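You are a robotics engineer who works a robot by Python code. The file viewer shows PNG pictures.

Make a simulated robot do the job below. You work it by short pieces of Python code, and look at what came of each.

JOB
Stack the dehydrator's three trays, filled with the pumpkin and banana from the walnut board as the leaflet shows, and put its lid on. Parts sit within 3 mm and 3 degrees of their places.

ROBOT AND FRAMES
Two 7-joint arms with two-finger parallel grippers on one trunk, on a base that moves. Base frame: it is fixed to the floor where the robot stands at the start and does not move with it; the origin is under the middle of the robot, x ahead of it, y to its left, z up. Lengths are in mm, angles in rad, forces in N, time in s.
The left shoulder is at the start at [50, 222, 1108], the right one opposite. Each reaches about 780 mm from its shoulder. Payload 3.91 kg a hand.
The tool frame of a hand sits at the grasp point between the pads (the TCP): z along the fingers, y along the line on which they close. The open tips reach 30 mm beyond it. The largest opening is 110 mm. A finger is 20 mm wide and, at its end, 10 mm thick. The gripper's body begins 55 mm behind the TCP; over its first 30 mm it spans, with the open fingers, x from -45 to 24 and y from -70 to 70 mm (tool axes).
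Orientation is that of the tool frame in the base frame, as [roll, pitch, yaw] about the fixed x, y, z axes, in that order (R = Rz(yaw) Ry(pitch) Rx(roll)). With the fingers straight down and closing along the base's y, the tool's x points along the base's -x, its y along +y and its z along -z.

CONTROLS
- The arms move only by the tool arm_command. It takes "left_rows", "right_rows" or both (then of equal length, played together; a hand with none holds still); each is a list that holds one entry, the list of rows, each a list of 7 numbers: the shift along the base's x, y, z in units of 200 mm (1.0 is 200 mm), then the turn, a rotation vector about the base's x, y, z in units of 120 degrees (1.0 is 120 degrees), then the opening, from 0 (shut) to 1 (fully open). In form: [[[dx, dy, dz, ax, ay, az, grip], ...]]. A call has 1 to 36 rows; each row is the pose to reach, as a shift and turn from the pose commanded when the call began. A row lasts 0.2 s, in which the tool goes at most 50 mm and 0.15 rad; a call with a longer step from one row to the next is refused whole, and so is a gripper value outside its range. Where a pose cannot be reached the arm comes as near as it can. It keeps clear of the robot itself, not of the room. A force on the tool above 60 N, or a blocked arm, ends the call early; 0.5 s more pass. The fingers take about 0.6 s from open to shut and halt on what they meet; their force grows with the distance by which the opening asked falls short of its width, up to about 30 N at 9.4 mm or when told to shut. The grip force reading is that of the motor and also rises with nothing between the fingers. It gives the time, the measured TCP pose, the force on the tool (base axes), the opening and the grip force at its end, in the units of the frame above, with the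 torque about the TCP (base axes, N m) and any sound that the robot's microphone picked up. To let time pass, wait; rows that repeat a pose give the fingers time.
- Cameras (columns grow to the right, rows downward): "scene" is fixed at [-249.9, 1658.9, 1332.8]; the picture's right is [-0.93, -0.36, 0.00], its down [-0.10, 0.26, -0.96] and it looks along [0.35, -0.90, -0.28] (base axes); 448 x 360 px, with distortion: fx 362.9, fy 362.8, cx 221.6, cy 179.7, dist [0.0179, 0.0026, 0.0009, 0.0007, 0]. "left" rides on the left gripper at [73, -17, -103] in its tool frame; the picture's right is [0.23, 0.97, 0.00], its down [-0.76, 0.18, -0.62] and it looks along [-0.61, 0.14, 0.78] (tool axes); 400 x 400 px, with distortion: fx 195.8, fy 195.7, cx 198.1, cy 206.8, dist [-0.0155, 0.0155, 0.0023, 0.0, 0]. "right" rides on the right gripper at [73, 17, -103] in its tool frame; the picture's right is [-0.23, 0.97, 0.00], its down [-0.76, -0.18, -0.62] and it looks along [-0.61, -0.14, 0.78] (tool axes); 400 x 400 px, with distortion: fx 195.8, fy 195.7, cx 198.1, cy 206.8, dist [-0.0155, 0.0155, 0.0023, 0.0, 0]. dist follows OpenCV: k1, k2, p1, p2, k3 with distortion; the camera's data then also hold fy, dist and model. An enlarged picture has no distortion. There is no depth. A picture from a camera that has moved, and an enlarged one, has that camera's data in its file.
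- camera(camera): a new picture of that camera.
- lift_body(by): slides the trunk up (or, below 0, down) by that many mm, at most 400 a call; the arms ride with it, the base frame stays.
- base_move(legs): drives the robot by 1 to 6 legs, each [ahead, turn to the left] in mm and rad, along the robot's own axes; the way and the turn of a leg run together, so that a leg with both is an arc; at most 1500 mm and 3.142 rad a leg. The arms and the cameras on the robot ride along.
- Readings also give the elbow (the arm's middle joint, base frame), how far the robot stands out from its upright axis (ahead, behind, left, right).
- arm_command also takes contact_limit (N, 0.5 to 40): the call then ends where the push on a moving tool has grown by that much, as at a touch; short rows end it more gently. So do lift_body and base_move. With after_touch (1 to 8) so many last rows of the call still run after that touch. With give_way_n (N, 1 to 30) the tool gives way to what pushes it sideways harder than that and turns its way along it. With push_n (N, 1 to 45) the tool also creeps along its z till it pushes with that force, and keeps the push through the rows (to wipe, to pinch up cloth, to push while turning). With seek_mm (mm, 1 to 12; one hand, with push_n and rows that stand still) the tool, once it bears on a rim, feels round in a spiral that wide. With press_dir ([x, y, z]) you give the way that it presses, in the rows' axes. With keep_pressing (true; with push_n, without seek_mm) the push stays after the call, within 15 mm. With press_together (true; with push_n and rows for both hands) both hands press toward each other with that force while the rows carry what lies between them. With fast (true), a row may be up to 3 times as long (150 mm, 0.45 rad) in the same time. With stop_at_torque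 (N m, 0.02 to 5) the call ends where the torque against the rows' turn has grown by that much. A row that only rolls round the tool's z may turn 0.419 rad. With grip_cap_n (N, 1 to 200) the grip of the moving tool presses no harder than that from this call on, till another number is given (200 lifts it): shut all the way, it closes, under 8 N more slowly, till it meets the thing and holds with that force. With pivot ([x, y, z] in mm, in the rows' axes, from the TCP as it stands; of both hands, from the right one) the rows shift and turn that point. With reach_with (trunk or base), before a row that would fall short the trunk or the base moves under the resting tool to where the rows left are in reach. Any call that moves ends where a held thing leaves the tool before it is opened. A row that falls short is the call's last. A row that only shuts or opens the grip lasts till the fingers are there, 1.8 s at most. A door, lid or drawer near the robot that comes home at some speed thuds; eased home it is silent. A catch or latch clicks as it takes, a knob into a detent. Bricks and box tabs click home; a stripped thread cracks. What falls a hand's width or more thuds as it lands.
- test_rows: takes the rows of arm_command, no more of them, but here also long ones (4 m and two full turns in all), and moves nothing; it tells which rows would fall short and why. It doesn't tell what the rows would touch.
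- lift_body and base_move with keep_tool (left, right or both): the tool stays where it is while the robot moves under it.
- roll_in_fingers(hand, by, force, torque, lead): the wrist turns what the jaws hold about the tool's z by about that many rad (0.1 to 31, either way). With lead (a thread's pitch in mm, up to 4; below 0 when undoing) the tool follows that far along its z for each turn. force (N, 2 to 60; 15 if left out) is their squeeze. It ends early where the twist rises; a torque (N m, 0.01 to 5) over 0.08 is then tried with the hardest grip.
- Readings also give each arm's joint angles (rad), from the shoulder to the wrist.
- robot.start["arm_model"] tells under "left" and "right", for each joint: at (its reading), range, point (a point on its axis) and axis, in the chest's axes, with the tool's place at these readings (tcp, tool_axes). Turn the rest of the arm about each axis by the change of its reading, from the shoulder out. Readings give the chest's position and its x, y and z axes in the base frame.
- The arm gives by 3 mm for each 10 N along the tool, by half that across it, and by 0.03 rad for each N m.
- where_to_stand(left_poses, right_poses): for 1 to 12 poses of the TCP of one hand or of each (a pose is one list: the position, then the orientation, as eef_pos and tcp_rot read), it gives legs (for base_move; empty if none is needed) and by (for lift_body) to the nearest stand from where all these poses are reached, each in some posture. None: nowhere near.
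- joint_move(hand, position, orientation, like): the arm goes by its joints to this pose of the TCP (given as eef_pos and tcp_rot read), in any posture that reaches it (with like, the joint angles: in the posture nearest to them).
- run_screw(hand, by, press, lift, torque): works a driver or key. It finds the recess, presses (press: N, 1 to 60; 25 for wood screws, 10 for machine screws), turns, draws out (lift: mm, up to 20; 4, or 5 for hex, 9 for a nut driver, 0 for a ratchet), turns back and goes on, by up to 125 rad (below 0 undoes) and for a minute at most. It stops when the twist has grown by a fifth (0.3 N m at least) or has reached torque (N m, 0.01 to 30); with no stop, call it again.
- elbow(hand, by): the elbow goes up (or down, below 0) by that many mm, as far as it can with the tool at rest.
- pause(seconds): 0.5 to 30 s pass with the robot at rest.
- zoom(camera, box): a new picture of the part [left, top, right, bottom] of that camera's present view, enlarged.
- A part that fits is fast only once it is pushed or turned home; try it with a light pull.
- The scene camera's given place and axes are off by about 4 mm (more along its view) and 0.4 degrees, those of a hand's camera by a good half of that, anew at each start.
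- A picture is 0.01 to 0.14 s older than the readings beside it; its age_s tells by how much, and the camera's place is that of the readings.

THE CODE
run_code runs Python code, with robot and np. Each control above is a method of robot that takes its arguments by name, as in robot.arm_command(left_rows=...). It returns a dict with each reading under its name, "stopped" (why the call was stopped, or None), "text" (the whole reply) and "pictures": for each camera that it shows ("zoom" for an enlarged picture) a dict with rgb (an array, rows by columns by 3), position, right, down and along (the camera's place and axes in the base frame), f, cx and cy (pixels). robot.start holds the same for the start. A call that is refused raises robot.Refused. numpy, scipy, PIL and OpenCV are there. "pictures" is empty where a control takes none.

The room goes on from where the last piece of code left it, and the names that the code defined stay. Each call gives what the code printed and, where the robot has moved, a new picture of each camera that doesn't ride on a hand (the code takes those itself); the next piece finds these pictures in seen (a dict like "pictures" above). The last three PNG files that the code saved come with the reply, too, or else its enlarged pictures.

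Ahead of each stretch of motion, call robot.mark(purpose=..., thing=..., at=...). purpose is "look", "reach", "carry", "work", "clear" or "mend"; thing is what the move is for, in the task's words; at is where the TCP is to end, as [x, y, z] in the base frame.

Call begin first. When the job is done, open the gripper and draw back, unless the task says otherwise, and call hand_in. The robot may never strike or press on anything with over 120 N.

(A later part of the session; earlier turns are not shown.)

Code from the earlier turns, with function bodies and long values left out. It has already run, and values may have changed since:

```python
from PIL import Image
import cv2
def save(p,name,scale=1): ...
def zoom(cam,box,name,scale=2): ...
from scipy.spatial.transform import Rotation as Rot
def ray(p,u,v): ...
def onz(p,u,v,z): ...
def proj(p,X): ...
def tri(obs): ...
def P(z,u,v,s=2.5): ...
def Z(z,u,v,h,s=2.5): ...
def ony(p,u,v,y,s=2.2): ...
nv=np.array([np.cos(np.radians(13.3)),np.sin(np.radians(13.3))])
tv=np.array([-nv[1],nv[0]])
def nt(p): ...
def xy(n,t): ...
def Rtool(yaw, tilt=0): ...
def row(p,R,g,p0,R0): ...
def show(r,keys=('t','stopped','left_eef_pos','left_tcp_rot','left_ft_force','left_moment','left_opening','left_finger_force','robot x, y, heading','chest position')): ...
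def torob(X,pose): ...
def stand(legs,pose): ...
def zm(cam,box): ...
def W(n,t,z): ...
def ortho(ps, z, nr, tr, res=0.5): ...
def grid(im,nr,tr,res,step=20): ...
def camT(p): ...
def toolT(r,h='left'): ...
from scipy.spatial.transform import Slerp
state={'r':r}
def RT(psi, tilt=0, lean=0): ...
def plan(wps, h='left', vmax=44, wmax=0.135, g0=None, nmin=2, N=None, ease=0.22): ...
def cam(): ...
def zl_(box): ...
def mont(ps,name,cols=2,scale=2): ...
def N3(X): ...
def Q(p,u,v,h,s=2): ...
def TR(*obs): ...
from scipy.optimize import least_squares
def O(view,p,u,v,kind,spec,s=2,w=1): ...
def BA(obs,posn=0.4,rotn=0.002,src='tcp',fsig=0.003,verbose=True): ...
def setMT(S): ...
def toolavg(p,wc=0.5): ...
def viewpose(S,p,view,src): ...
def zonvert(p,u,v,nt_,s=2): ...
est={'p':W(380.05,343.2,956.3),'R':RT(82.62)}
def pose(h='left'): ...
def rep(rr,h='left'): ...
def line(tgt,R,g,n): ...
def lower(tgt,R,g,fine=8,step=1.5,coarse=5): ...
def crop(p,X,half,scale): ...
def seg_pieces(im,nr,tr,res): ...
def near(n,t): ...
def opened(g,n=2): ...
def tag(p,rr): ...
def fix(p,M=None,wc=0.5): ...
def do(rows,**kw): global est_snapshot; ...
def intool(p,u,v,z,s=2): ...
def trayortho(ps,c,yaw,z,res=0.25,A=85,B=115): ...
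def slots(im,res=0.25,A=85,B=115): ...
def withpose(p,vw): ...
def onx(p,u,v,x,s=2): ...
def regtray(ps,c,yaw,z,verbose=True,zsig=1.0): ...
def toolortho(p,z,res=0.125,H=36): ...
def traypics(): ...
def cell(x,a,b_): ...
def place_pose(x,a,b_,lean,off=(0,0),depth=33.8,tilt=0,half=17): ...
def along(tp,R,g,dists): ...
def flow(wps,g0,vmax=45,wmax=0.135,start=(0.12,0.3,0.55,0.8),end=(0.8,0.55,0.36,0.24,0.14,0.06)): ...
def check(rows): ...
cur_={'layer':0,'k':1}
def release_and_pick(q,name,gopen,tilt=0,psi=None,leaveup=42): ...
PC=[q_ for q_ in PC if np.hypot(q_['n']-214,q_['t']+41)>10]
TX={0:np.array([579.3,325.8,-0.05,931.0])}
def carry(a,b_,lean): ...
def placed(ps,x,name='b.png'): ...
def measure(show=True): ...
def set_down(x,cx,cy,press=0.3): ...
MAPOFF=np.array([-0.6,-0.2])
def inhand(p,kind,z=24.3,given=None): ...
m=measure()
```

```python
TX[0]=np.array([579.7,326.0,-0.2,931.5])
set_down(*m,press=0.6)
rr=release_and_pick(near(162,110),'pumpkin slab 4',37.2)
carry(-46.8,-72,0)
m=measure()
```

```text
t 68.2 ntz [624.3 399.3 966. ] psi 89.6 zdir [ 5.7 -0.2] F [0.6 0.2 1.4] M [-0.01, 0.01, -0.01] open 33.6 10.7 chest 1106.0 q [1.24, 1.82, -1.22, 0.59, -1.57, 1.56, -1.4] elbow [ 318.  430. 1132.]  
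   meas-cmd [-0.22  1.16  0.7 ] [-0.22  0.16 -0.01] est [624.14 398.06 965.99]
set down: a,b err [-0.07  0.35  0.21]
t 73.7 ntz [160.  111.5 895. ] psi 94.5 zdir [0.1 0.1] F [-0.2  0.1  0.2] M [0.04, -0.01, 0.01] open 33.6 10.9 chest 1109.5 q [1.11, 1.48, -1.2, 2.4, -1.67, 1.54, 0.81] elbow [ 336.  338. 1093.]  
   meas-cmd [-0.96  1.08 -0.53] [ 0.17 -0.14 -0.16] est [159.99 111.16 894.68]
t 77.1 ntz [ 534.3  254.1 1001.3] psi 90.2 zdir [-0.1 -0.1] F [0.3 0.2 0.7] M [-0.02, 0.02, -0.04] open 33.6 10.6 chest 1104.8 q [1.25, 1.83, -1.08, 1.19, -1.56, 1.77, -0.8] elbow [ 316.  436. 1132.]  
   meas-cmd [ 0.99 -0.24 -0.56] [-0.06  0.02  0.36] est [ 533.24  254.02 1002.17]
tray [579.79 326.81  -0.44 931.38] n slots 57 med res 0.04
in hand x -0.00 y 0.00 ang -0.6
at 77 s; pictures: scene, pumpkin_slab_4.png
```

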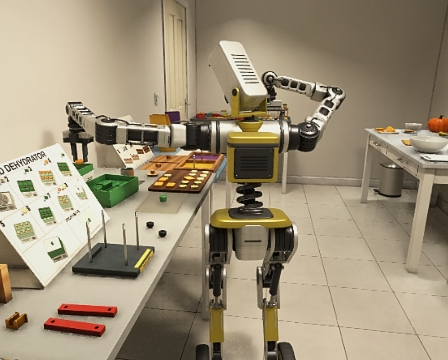

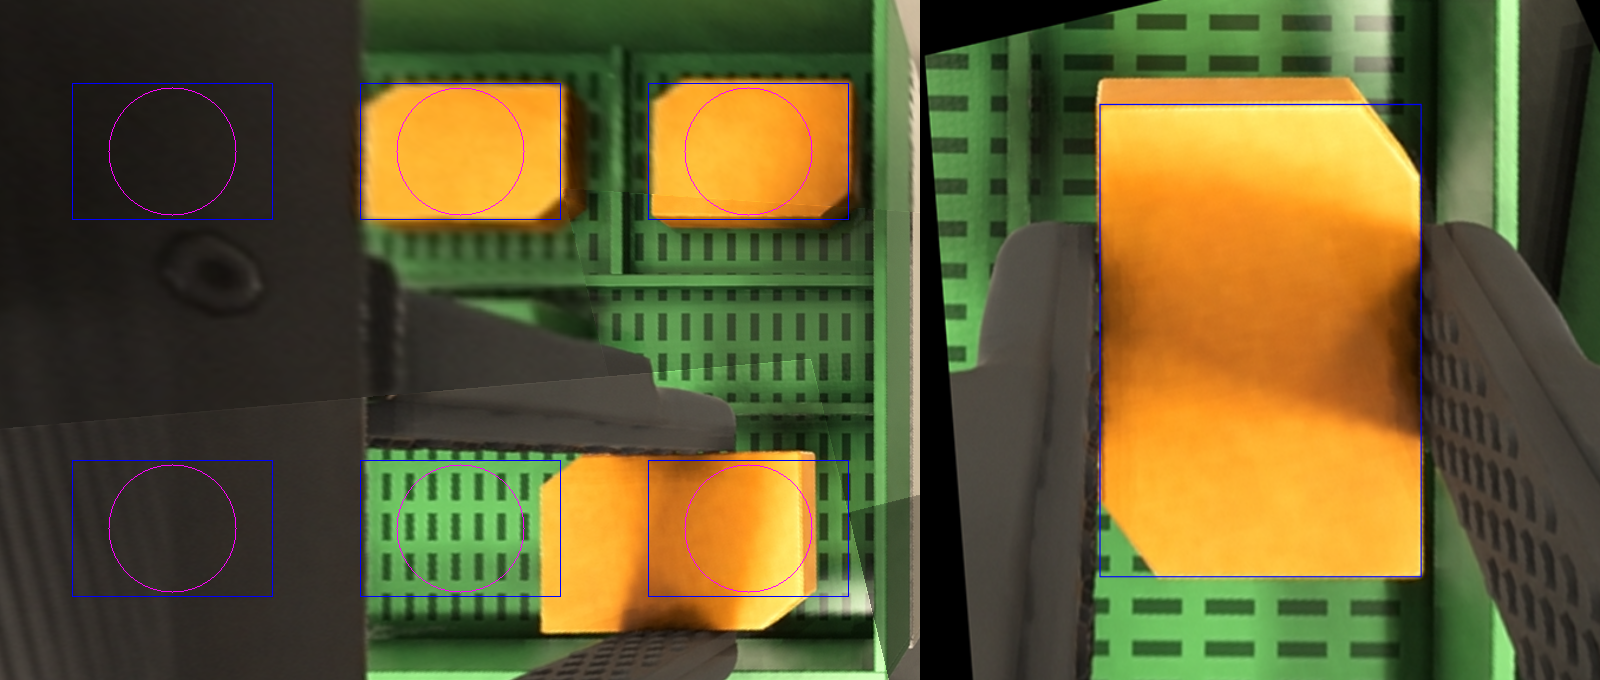

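```python
def traypics(): return [fix(zl_(b_)) for b_ in ([20,40,160,180],[100,20,240,160],[200,60,340,200],[150,150,260,260])]
set_down(*m,press=0.5)
rr=release_and_pick(near(218,108),'pumpkin slab 5',37.2)
carry(-46.8,0,0)
m=measure()
```

```text
t 78.8 ntz [531.6 254.5 965. ] psi 89.7 zdir [ 0.  -0.1] F [-0.5 -1.1  0.7] M [0.0, -0.01, 0.0] open 33.6 10.7 chest 1104.8 q [1.24, 1.86, -1.22, 1.24, -1.49, 1.63, -0.8] elbow [ 316.  442. 1135.]  
   meas-cmd [-0.55 -0.9   0.89] [-0.11 -0.05  0.11] est [532.28 254.89 964.15]
set down: a,b err [-0.16 -0.27  0.27]
t 83.4 ntz [216.7 108.6 894.8] psi 83.7 zdir [-0.5  0.2] F [ 0.2  0.1 -0. ] M [0.03, 0.0, -0.04] open 33.6 9.9 chest 1104.2 q [1.1, 1.6, -1.18, 2.26, -1.6, 1.5, 0.37] elbow [ 338.  371. 1105.]  
   meas-cmd [ 0.37 -0.14 -0.35] [0.1  0.42 0.17] est [216.64 108.47 894.79]
t 85.6 ntz [ 344.   203.8 1001.4] psi 86.8 zdir [-0.2 -0.6] F [-0.1  0.2 -0.7] M [-0.02, -0.03, 0.0] open 10.0 0.1 chest 1109.1 q [1.36, 2.02, -1.15, 2.05, -1.38, 1.73, -0.18] elbow [ 292.  484. 1137.] STOP stopped in row 9 (left hand): the held thing left the tool; the commanded pose is now the measured one
  >> ['stopped in row 9 (left hand): the held thing left the tool; the commanded pose is now the measured one']
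   meas-cmd [-188.71 -122.41   -1.32] [-0.54  0.09 -3.14] est [ 344.19  203.75 1001.18]
Traceback (most recent call last):
  File "code47", line 4, in <module>
    carry(-46.8,0,0)
    ~~~~~^^^^^^^^^^^
  File "code43", line 14, in carry
    rr=do(rows);assert not rr['stopped']
                       ^^^^^^^^^^^^^^^^^
AssertionError
at 86 s; pictures: scene
```

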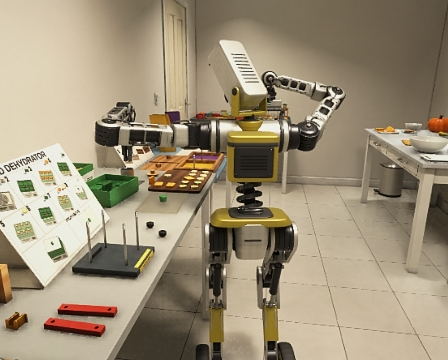

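```python
print(state['r']['text'])
save(state['pic'],'l.png',2)
zoom('scene',[110,150,220,215],'a.png',2.5)
Rm=robot.camera(camera='right')['pictures']['right'];save(Rm,'r.png',2)
```

```text
t: 85.6
left_eef_pos: [680.1, 370.2, 1001.4]
left_tcp_rot: [3.138, -0.011, -1.395]
left_ft_force: [-0.2, 0.2, -0.7]
left_moment: [-0.02, -0.03, 0.0]
left_opening: 10.0
left_finger_force: 0.1
left_joint angles: [1.365, 2.016, -1.148, 2.046, -1.377, 1.73, -0.176]
left_elbow: [565.2, 631.1, 1137.2]
right_eef_pos: [144.8, 75.9, 1129.1]
right_tcp_rot: [3.141, 0.0, 1.987]
right_ft_force: [-0.1, 0.7, 0.8]
right_moment: [-0.03, 0.02, -0.01]
right_opening: 110.0
right_finger_force: 0.1
right_joint angles: [2.121, 0.654, -1.358, 2.075, -0.908, 1.803, -1.592]
right_elbow: [-117.1, -18.4, 1245.7]
left joints allow a turn about the tool's z of: [2.793, -3.142]
trunk travel left (down, up): [-351.0, 132.0]
robot x, y, heading: [129.8, 377.2, -1.155]
stands out: [334.0, 293.0, 560.0, 451.0]
chest position: [131.6, 377.2, 1109.1]
chest axes: [[0.4044, -0.9146, 0.0004], [0.9146, 0.4044, -0.0002], [0.0, 0.0005, 1.0]]
stops so far: 1
stopped in row 9 (left hand): the held thing left the tool; the commanded pose is now the measured one
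at 86 s; pictures: l.png, a.png, r.png
```

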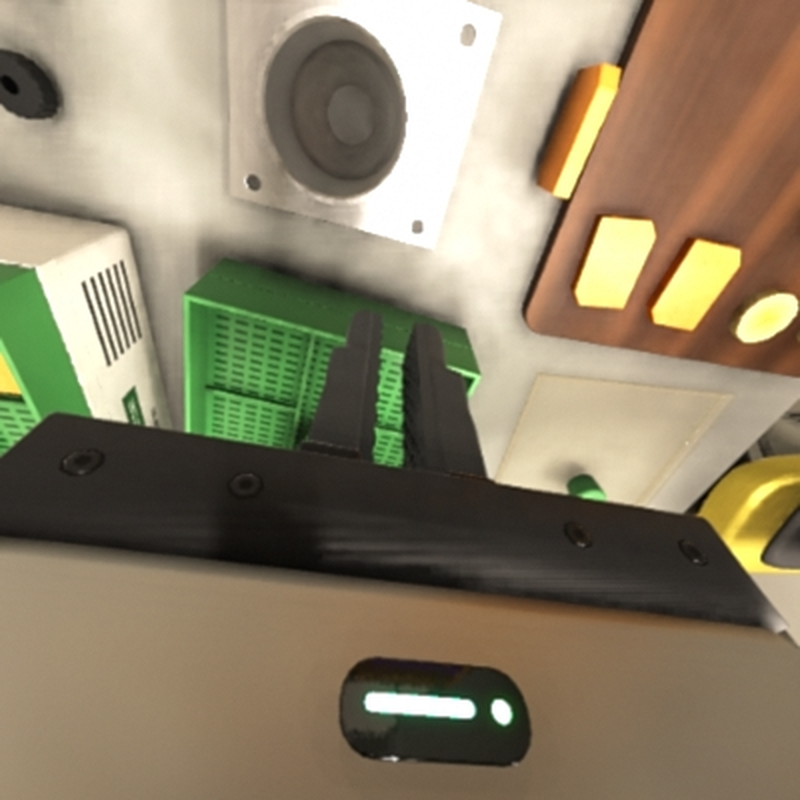

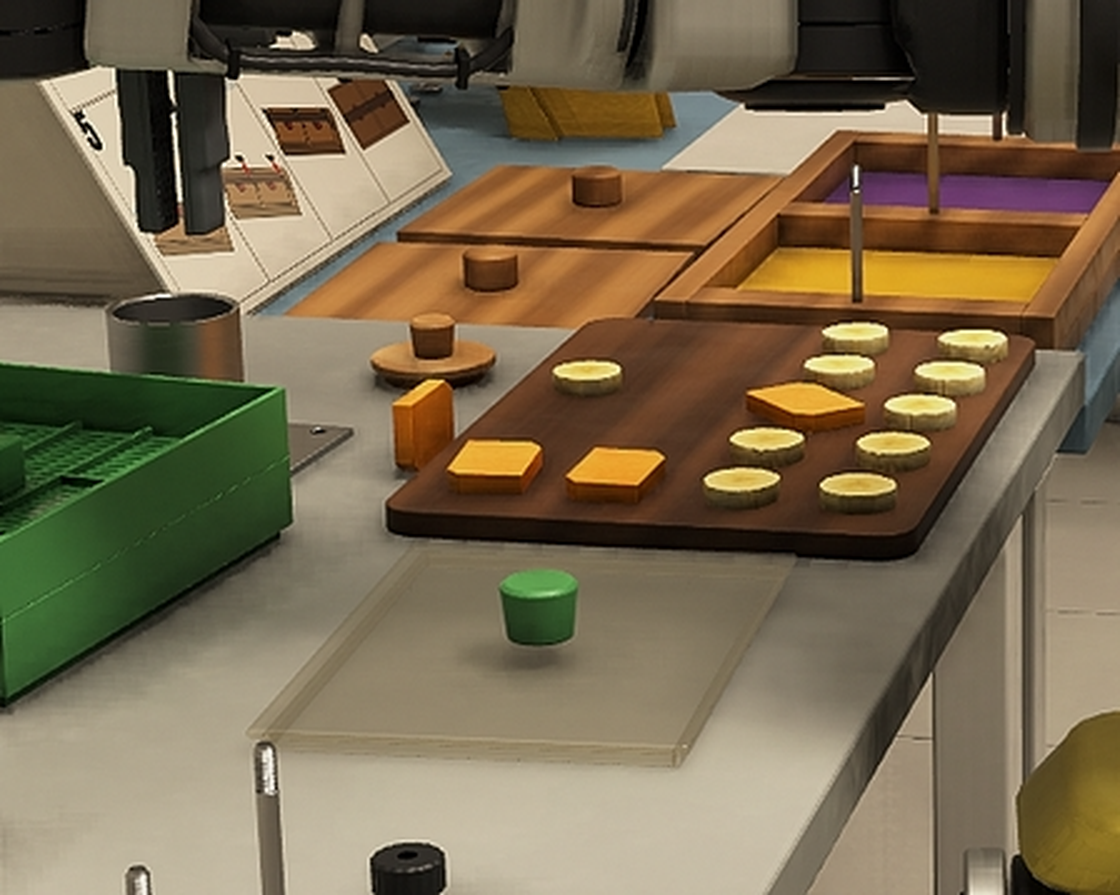

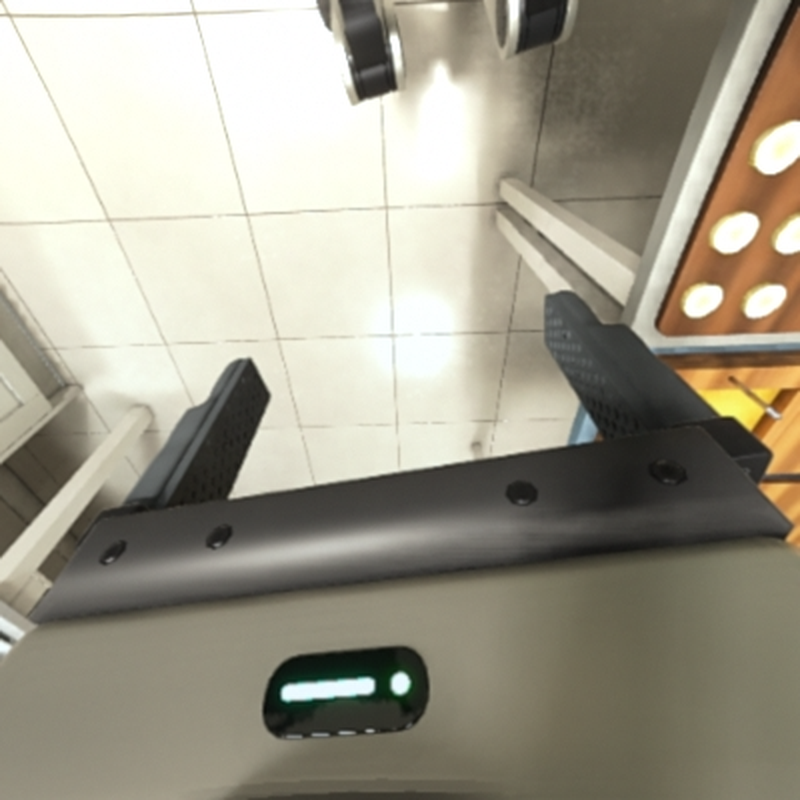

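```python
zf1=zl_([250,20,340,110]);zf2=zoom('scene',[138,172,168,196],'b.png',2.5)
mont([zf1,zl_([260,80,400,220])],'a.png')
```

```text
at 86 s; pictures: b.png, a.png
```

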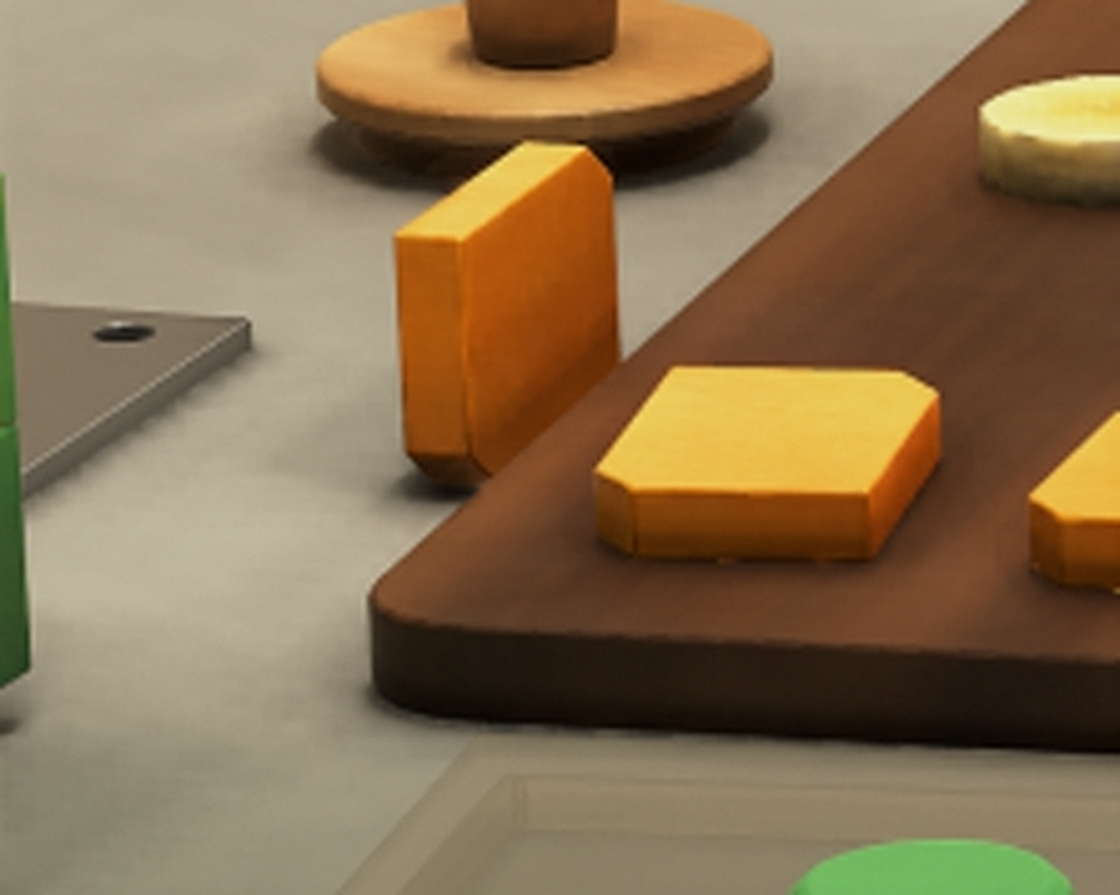

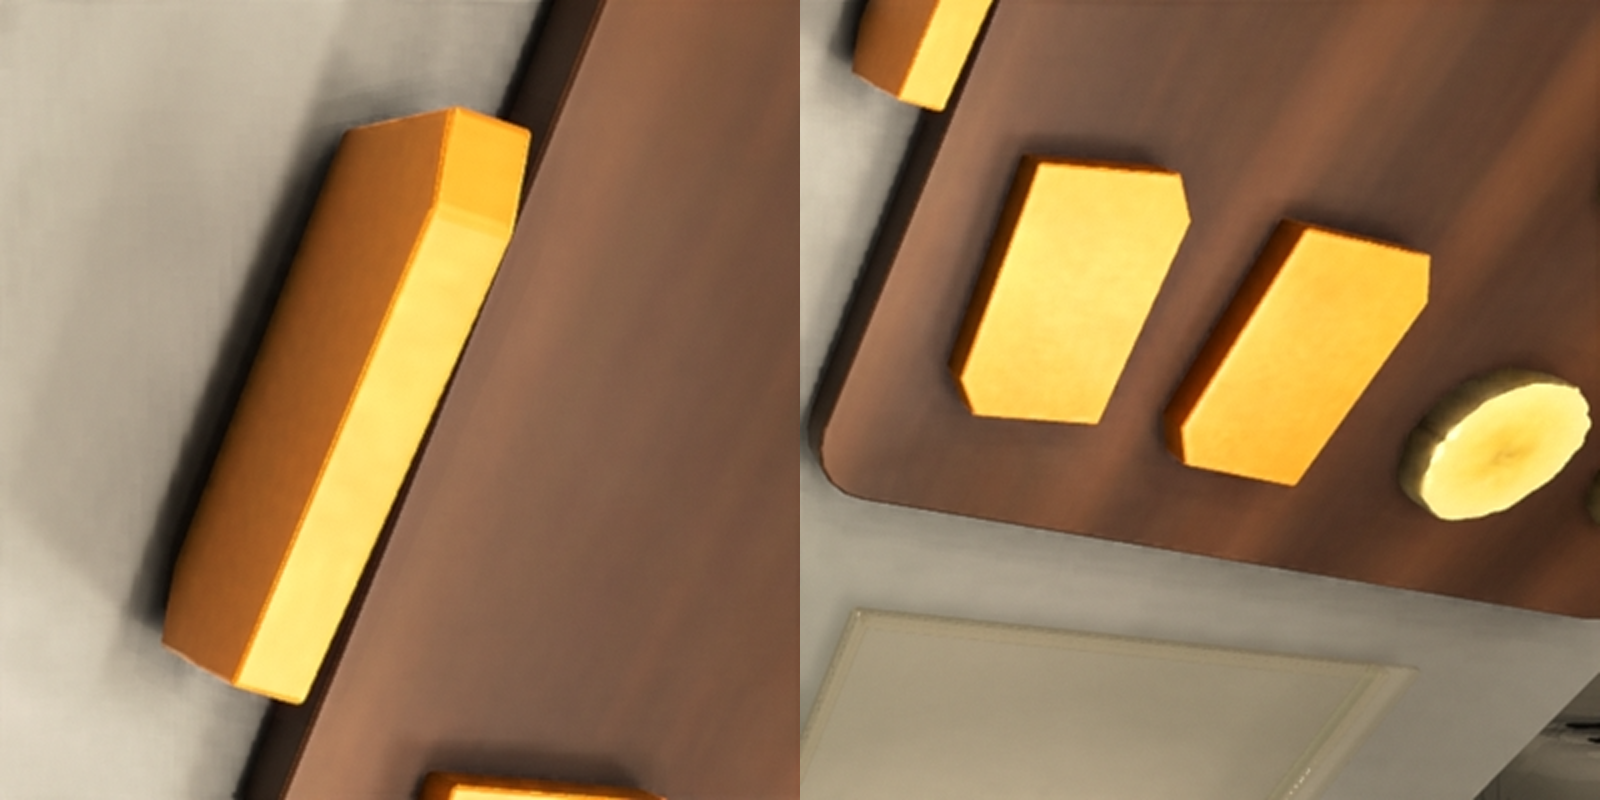

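```python
for h in (883,884,886):
    c=np.array([Q(zf1,u,v,h) for u,v in [(234,683),(303,705),(433,208),(512,236)]]);print(h,c.round(1).tolist())
print('foot',Q(zf1,346,128,850),Q(zf1,457,105,878),Q(zf1,531,130,878),Q(zf1,162,640,856))
c=np.array([Q(zf1,u,v,884) for u,v in [(234,683),(303,705),(433,208),(512,236)]])
e1=c[:2].mean(0);e2=c[2:].mean(0);dv=(e1-e2)/np.linalg.norm(e1-e2);sc_=e1-25*dv;yaw5=np.degrees(np.arctan2(-dv[0],dv[1]));print(sc_,yaw5)
p0,R0_=pose()
def absrows(lst):
    p0,R0=pose();return [row(p,R,0.1,p0,R0) for p,R in lst]
g5=W(*sc_,902)
for psi,(bn,bt) in ((0,(185,-55)),(30,(195,-50)),(45,(200,-45)),(90,(232,-30))):
    Rl=RT(psi)*Rot.from_euler('x',np.radians(40));zax=Rl.as_matrix()[:,2]
    tp=W(bn,bt,865)-zax*52
    print(psi,zax[:2]@nv,zax[:2]@tv,robot.test_rows(left_rows=[absrows([(g5+[0,0,50],RT(90+yaw5)),(g5,RT(90+yaw5)),(g5+[0,0,50],RT(90+yaw5)),(tp+[0,0,30],Rl),(tp,Rl)])])['text'])
```

```text
883 [[271.9, 155.2], [263.3, 155.9], [269.7, 113.5], [261.0, 114.2]]
884 [[272.3, 155.1], [263.7, 155.8], [270.1, 113.6], [261.5, 114.3]]
886 [[273.0, 154.9], [264.6, 155.6], [270.9, 113.8], [262.3, 114.4]]
foot [269.47 105.62] [269.16 105.53] [261.14 105.97] [272.35 154.71]
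[266.65 130.49] -3.052878386603614
0 3.540994961608785e-17 -0.6427876096865395 every row is in reach
30 0.3213938048432695 -0.5566703992264194 every row is in reach
45 0.4545194776720437 -0.4545194776720438 every row is in reach
90 0.6427876096865393 -1.3944665426729858e-16 every row is in reach
at 86 s; pictures: scene
```

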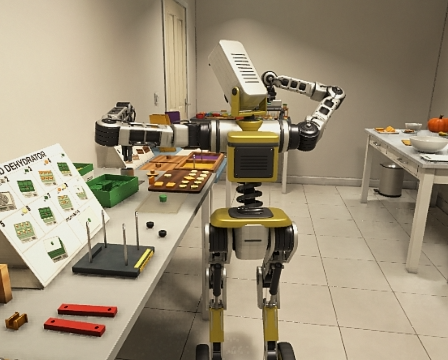

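```python
R5=RT(90+yaw5)
rows=flow([(g5+[0,0,45],R5,24),(g5,R5,24)],10)
rows+=[rows[-1],rows[-1][:6]+[0.0]]
check(rows)
robot.mark(purpose='mend',thing='the fallen pumpkin slab',at=list(g5))
rr=do(rows,grip_cap_n=16)
mont([state['pic'],zl_([150,120,260,230])],'a.png');zoom('scene',[128,160,178,200],'b.png',2);
```

```text
t 89.0 ntz [266.  129.1 901.6] psi 86.7 zdir [-0.3 -0.2] F [-0.1  0.   0.4] M [0.03, -0.01, -0.02] open 8.1 19.9 chest 1109.1 q [1.16, 1.75, -1.26, 2.2, -1.57, 1.44, 0.22] elbow [ 328.  410. 1129.]  
   meas-cmd [-0.85 -1.07 -0.45] [-0.24  0.17 -0.22] est [266.14 129.85 901.73]
at 89 s; pictures: scene, a.png, b.png
```

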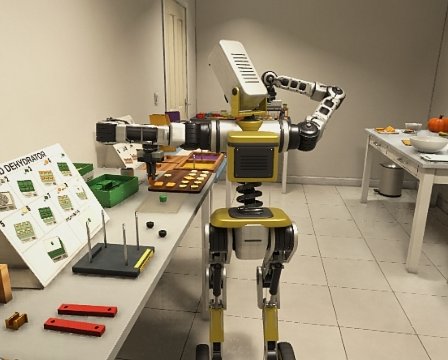

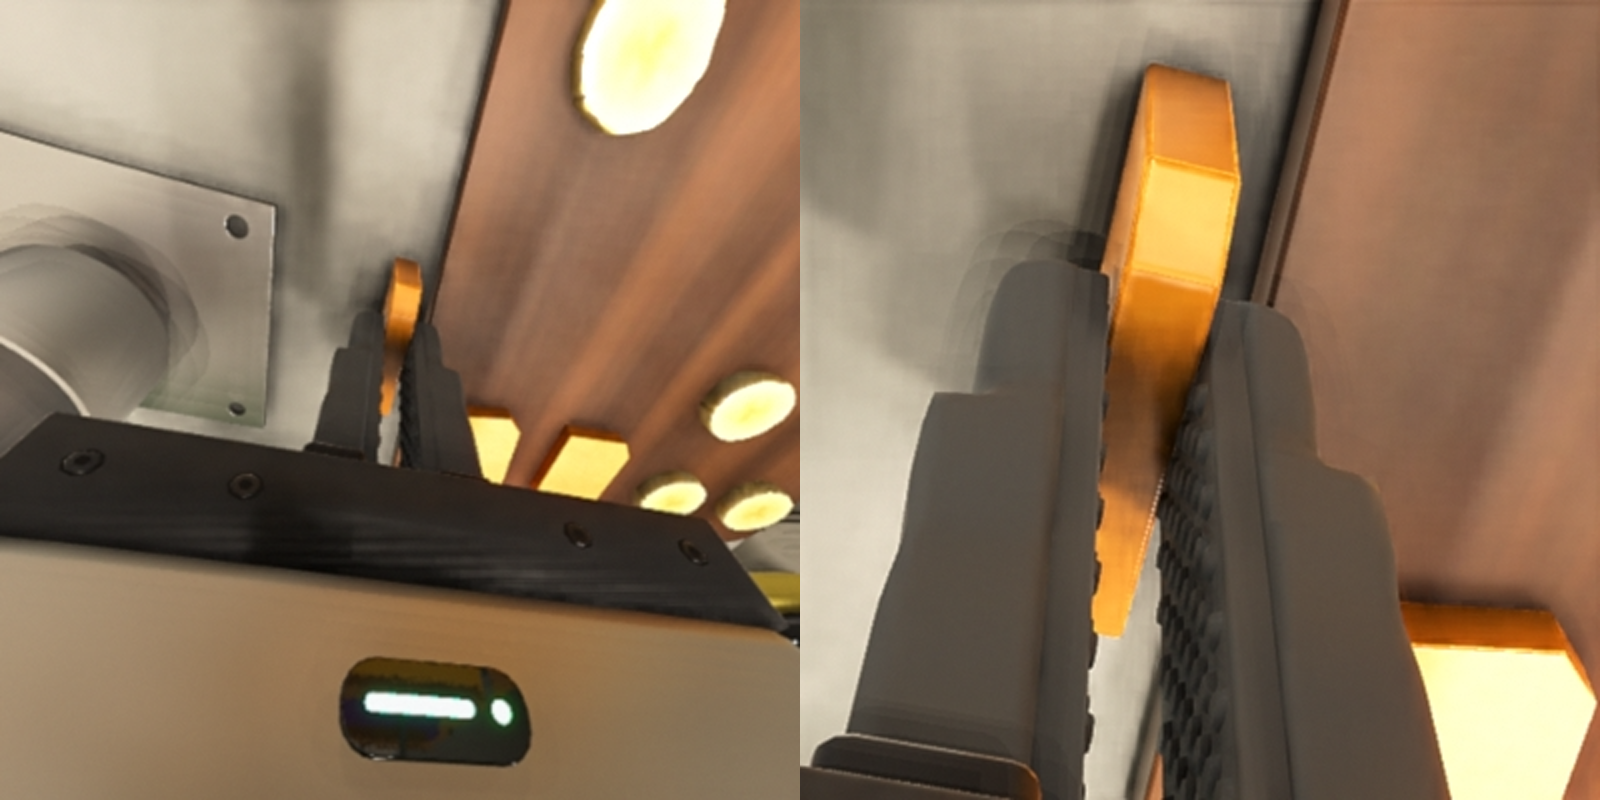

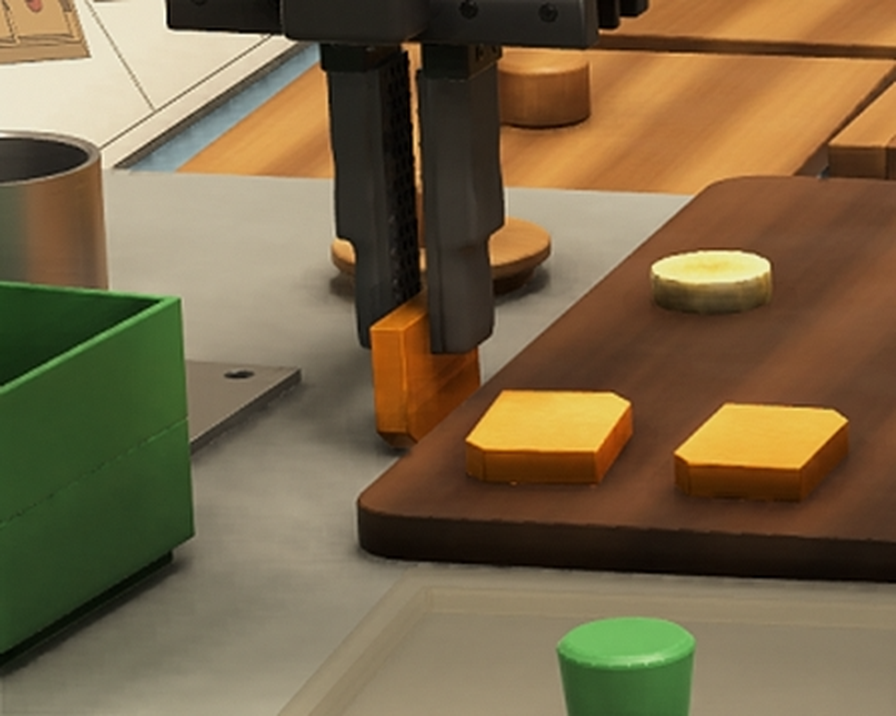

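```python
Rl=RT(45)*Rot.from_euler('x',np.radians(40));zax=Rl.as_matrix()[:,2]
tp=W(205,-48,865.6)-zax*51.7
p0,R0_=pose();S=Slerp([0,1],Rot.concatenate([R0_,Rl]))
rows=flow([(p0+[0,0,22],R0_,0),(W(250,95,945),S(0.2),0),(tp+[0,0,22],Rl,0),(tp,Rl,0)],0,vmax=30,wmax=0.12)
rows+=[rows[-1]]
check(rows)
robot.mark(purpose='mend',thing='lay the fallen slab flat on the board',at=list(tp))
rr=do(rows)
mont([state['pic']],'a.png',cols=1);zoom('scene',[135,135,215,200],'b.png',2);
```

```text
t 92.7 ntz [183.1 -24.6 905.9] psi 45.4 zdir [ 26.2 -25.8] F [-0.4  0.2 -0.1] M [-0.03, 0.01, -0.02] open 8.2 15.0 chest 1109.5 q [1.19, 1.13, -1.38, 2.29, -2.48, 1.68, 0.15] elbow [ 320.  242. 1061.]  
   meas-cmd [ 1.07 -0.74  0.59] [-0.04 -0.01  0.33] est [182.14 -24.95 905.56]
at 93 s; pictures: scene, a.png, b.png
```

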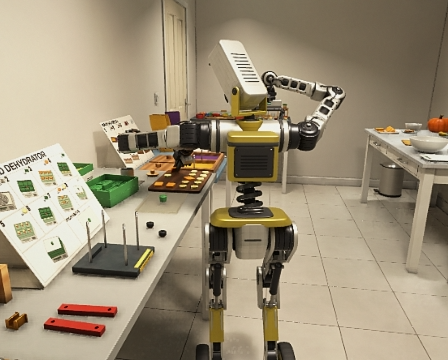

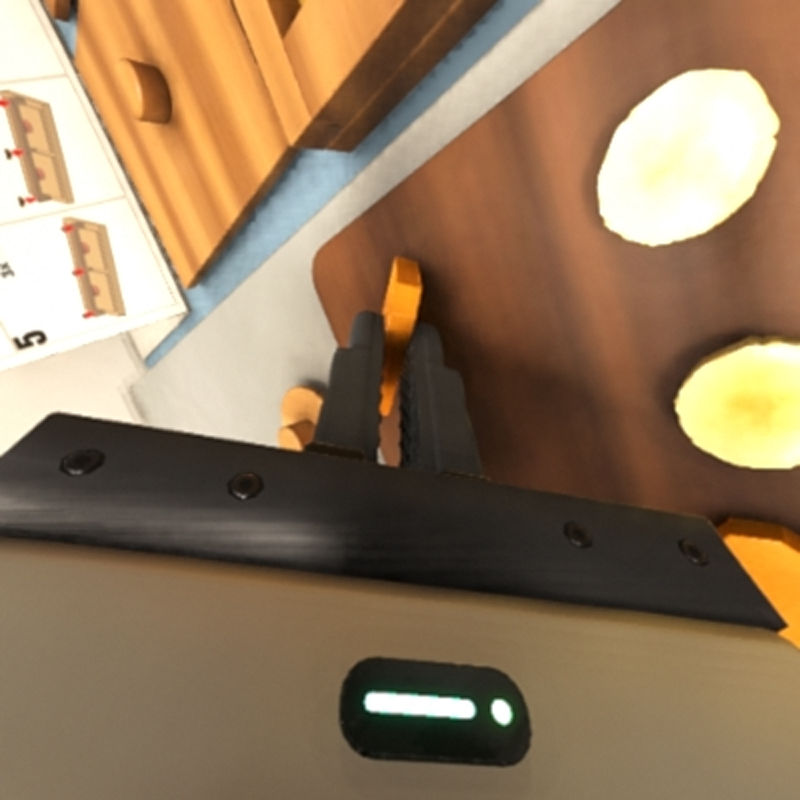

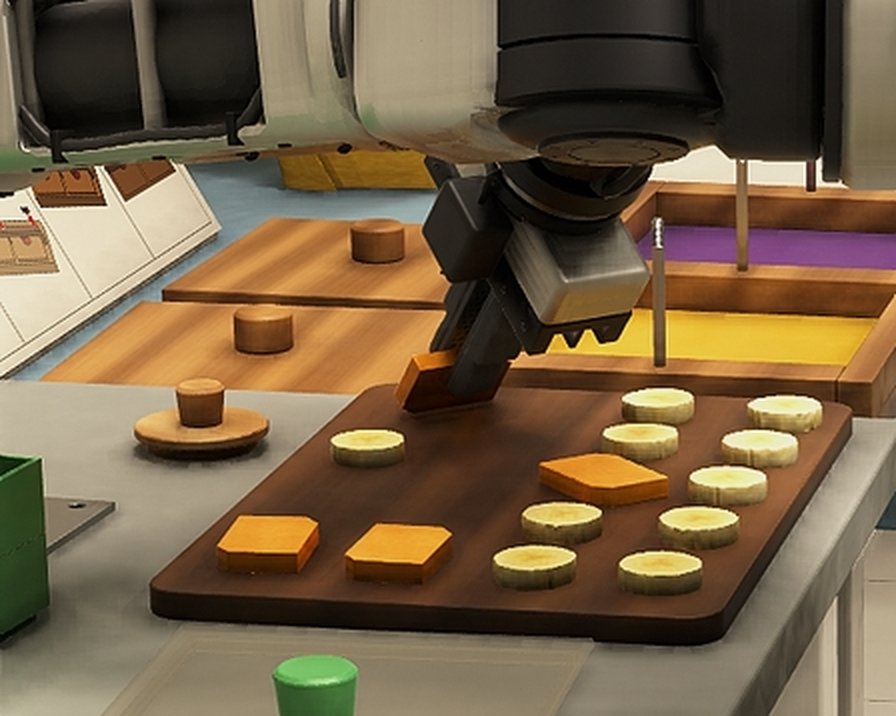

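```python
p0,R0_=pose();back=np.array([*(-0.707*nv+0.707*tv),0])
pre=W(192,-35,945)
rows=opened(19,1)+flow([(p0+back*24,R0_,19),(p0+back*34+[0,0,18],R0_,24),(pre,RT(45),42)],19,vmax=25,wmax=0.12,start=(0.1,0.2,0.25,0.3,0.4,0.7),end=(0.7,0.4,0.15))
check(rows)
rr=do(rows)
V=[zl_([120,80,280,240])];mont([state['pic']]+V,'a.png')
```

```text
t 96.4 ntz [191.6 -34.4 944.4] psi 45.0 zdir [-0.1  0.3] F [0.5 0.1 0.6] M [-0.02, -0.01, -0.04] open 42.5 0.0 chest 1106.3 q [1.35, 1.07, -1.2, 1.8, -1.63, 1.77, -0.26] elbow [ 316.  218. 1080.]  
   meas-cmd [-1.03  0.56 -0.46] [ 0.18  0.06 -0.02] est [191.69 -34.83 944.86]
at 96 s; pictures: scene, a.png
```

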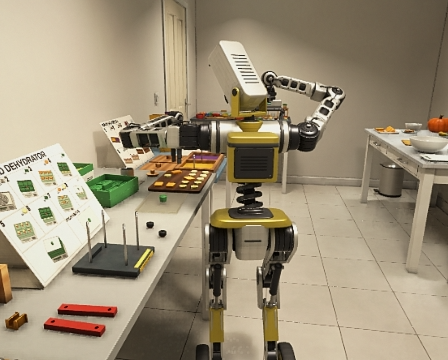

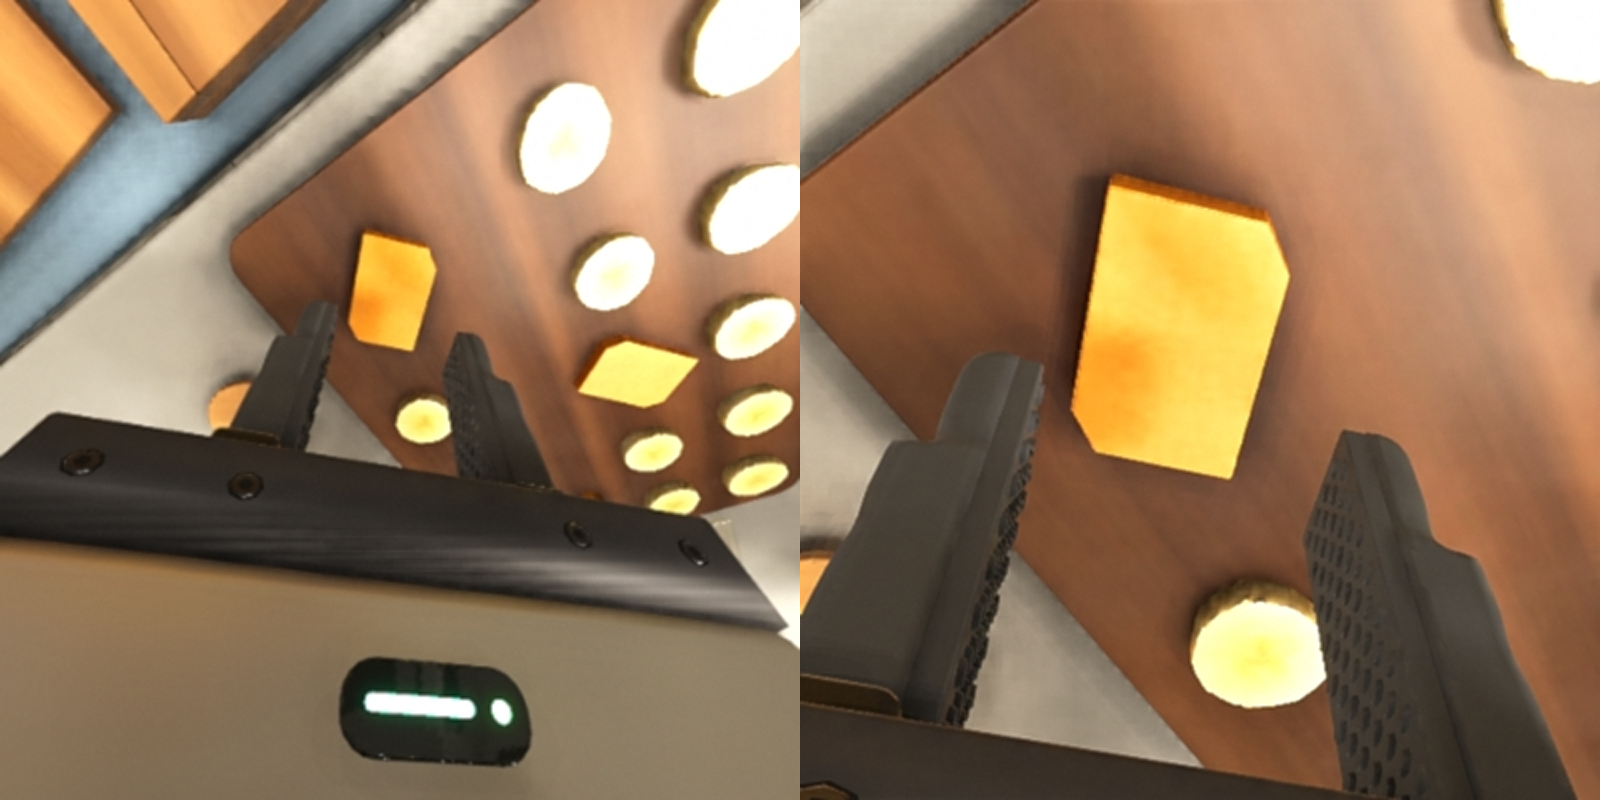

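```python
c=np.array([Q(V[0],u,v,870.7) for u,v in [(314,187),(470,222),(490,273),(433,480),(292,450),(271,410)]]);cen=c.mean(0)
dv=(c[3]-c[2])+(c[5]-c[0]);ps=np.degrees(np.arctan2(dv[1],dv[0]));print(cen,ps,np.linalg.norm(c[0]-c[3]))
ZG=893.3;DEPTH=31.4;CAP=17
tgt=W(*cen,ZG)
rows=flow([(tgt+[0,0,25],RT(ps),42),(tgt,RT(ps),42)],42,start=(0.15,0.3),end=(0.3,0.24,0.14,0.06))
rows+=[rows[-1],rows[-1][:6]+[0.0]]
robot.mark(purpose='mend',thing='pumpkin slab 5, gripped anew',at=list(tgt))
rr=do(rows,grip_cap_n=CAP)
p=zl_([150,120,260,230]);cx,cy,imh=inhand(p,'P',z=22.7);mont([p,cv2.resize(imh,(400,400))],'a.png')
```

```text
[193.22 -34.73] 44.96566364855683 59.90185892152103
t 98.9 ntz [193.4 -32.7 893.1] psi 45.1 zdir [-0.   0.1] F [ 0.  -0.  -0.2] M [0.01, -0.03, 0.0] open 33.4 17.9 chest 1106.3 q [1.25, 1.08, -1.24, 1.8, -1.7, 1.66, -0.27] elbow [ 318.  221. 1065.]  
   meas-cmd [-0.26  0.92 -0.24] [ 0.08 -0.03  0.13] est [193.14 -34.46 893.23]
in hand x 0.50 y 0.00 ang 0.0
at 99 s; pictures: scene, a.png
```

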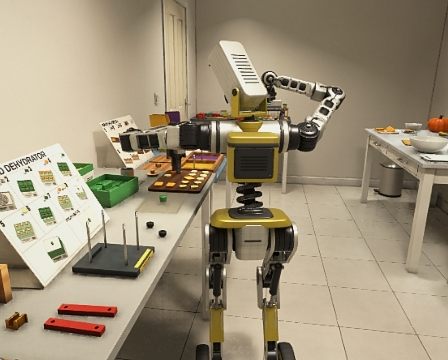

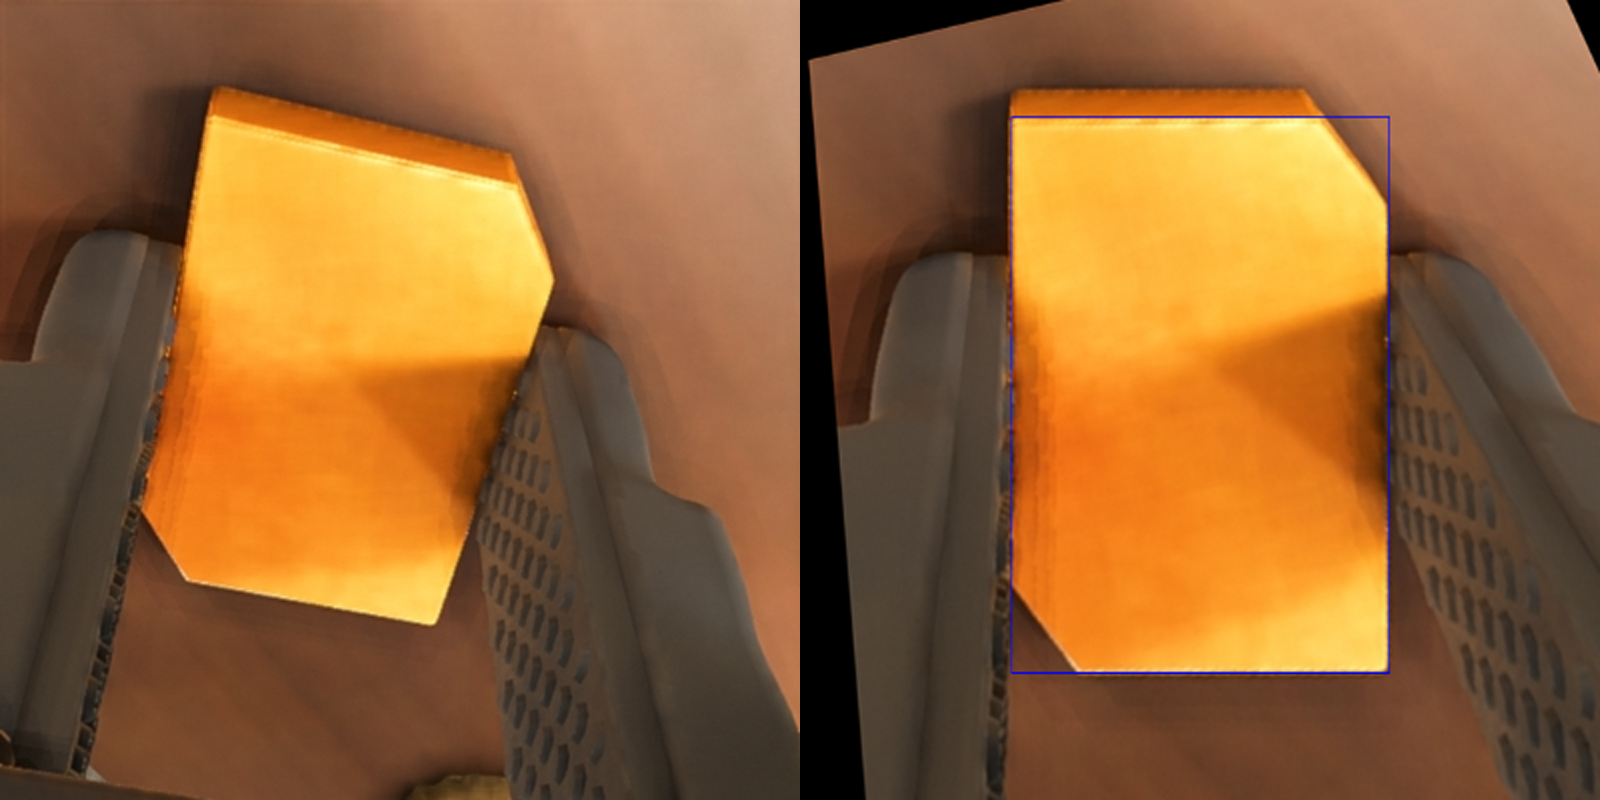

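```python
ZH=22.7
def carry(a,b_,lean):
    lay=cur_['layer'];x=TX[lay];tilt=cur_['tilt']
    tp,Rp=target(x,a,b_,lean,0,0)
    pre=tp-RT(90,0,lean).as_matrix()[:,2]*38
    p0,R0=pose();n0,t0,z0=N3(p0);n1,t1,z1=N3(pre);dv=np.array([n1-n0,t1-t0]);dv/=np.linalg.norm(dv);S=Slerp([0,1],Rot.concatenate([R0,Rp]))
    wps=[(p0+[0,0,22],R0,0),(W(n0+dv[0]*70,t0+dv[1]*70*cur_.get('tk',1),970),S(0.2),0)]
    nm=440 if n1<560 else 460
    wps+=[(W(nm,t0+(t1-t0)*min(0.93,(nm-n0)/(n1-n0)*1.1),z1+10),S(0.8),0),(W(n1-22,t1-3,z1+8),Rp,0),(pre,Rp,0)]
    rows=flow(wps,0,vmax=42,start=(0.08,0.2,0.4,0.6,0.8),end=(0.8,0.55,0.3,0.12))
    check(rows)
    robot.mark(purpose='carry',thing=cur_['name']+' into its field',at=list(tp))
    rr=do(rows);assert not rr['stopped']
    cur_.update(a=a,b=b_,lean=lean)
def target(x,a,b_,lean,cx,press):
    # cur_['rel']: bottom centre of the piece from the TCP, in the upright tool frame
    n,t=cell(x,a,b_);half=17 if cur_['kind']=='P' else 16;rel=cur_.get('rel',np.array([0,0,DEPTH]))+[cx,0,-press]
    return W(n,t,x[3]+half*abs(np.sin(np.radians(lean))))-RT(90+x[2],0,lean).as_matrix()@rel,RT(90+x[2],cur_['tilt'],lean)
def measure():
    lay=cur_['layer'];x=TX[lay];TPs=traypics();x=regtray(TPs,x[:2],x[2],x[3])
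    p=zl_([150,120,260,230]);cx,cy,imh=inhand(p,cur_['kind'],z=ZH)
    im=placed([fix(state['pic'])]+TPs,x)
    Image.fromarray(np.hstack([im,cv2.resize(imh,(680,680))])).save(cur_['name'].replace(' ','_')+'.png')
    assert np.abs(x-TX[lay]).max()<2.6 and abs(cx)<4 and abs(cy)<1.5
    return x,cx,cy
def set_down(x,cx,cy,press=0.5):
    tp,Rp=target(x,cur_['a'],cur_['b'],cur_['lean'],cx,press)
    p0,R0=pose();w=(Rp*R0.inv()).as_rotvec()/np.radians(120);zax=RT(90,0,cur_['lean']).as_matrix()[:,2]
    rows=[list(map(float,[*((tp-zax*d-p0)/200),*w,0])) for d in [35,27,18,10,4.5,1.5,0,0]]
    rr=do(rows);assert not rr['stopped']
def release_and_pick(q,name,gopen,tilt=0,psi=None,leaveup=42):
    p0,R0=pose();zax=R0.as_matrix()[:,2];n0,t0,z0=N3(p0)
    if cur_.get('tilt'): zax=RT(90,0,cur_['lean']).as_matrix()[:,2]
    n,t=np.array([q['n'],q['t']])+MAPOFF
    ps=90+(q['yaw'] if q['kind']=='P' else 0) if psi is None else psi
    R=RT(ps,tilt);gw=42 if q['kind']=='P' else 41
    tgt=W(n,t,ZG)
    if tilt: tgt=W(n,t,ZG-30+10*abs(np.sin(np.radians(tilt)))-0.5)-R.as_matrix()[:,2]*30
    up=p0-zax*leaveup;nu,tu,zu=N3(up);S=Slerp([0,1],Rot.concatenate([R0,R]))
    wps=[(p0-zax*12,R0,gopen),(up,R0,gopen),(W(nu-45,tu+(t-tu)*0.08,zu+8),S(0.1),gw)]
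    if zu>1025 and nu>560: wps+=[(W(450,tu+(t-tu)*0.3,zu+4),S(0.35),gw)]
    dv=np.array([nu-n,tu-t]);dv/=np.linalg.norm(dv)
    wps+=[(W(n+dv[0]*70,t+dv[1]*70*cur_.get('tk',1),975),R,gw),(tgt+[0,0,35],R,gw),(tgt,R,gw)]
    rows=opened(gopen,1)+flow(wps,gopen);rows+=[rows[-1],rows[-1][:6]+[0.0]]
    check(rows)
    robot.mark(purpose='reach',thing=name,at=list(tgt))
    rr=do(rows,grip_cap_n=CAP)
    assert not rr['stopped']
    cur_.update(kind=q['kind'],name=name,tilt=tilt);PC.remove(q)
    p=zl_([150,120,260,230]);state['grasp']=p
    assert abs(rr['left_opening']-(33.2 if q['kind']=='P' else 31.5))<2, 'grip width'
    if not tilt:
        cx,cy,imh=inhand(p,q['kind'],z=ZH);state['gxy']=(cx,cy);state['gim']=imh
        assert abs(cx)<3.5
    return rr
carry(-46.8,0,0)
m=measure()
```

```text
t 103.1 ntz [ 532.   327.1 1001.5] psi 89.7 zdir [0.1 0.2] F [0. 0. 0.] M [-0.03, 0.01, 0.0] open 33.4 18.0 chest 1107.9 q [1.25, 2.02, -1.18, 1.24, -1.47, 1.7, -0.93] elbow [ 292.  482. 1150.]  
   meas-cmd [-0.93  0.63  0.49] [ 0.22 -0.13 -0.09] est [ 532.34  326.54 1001.19]
tray [579.43 326.73  -0.17 932.03] n slots 68 med res 0.04
in hand x 0.69 y 0.00 ang -0.6
at 103 s; pictures: scene, pumpkin_slab_5.png
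```

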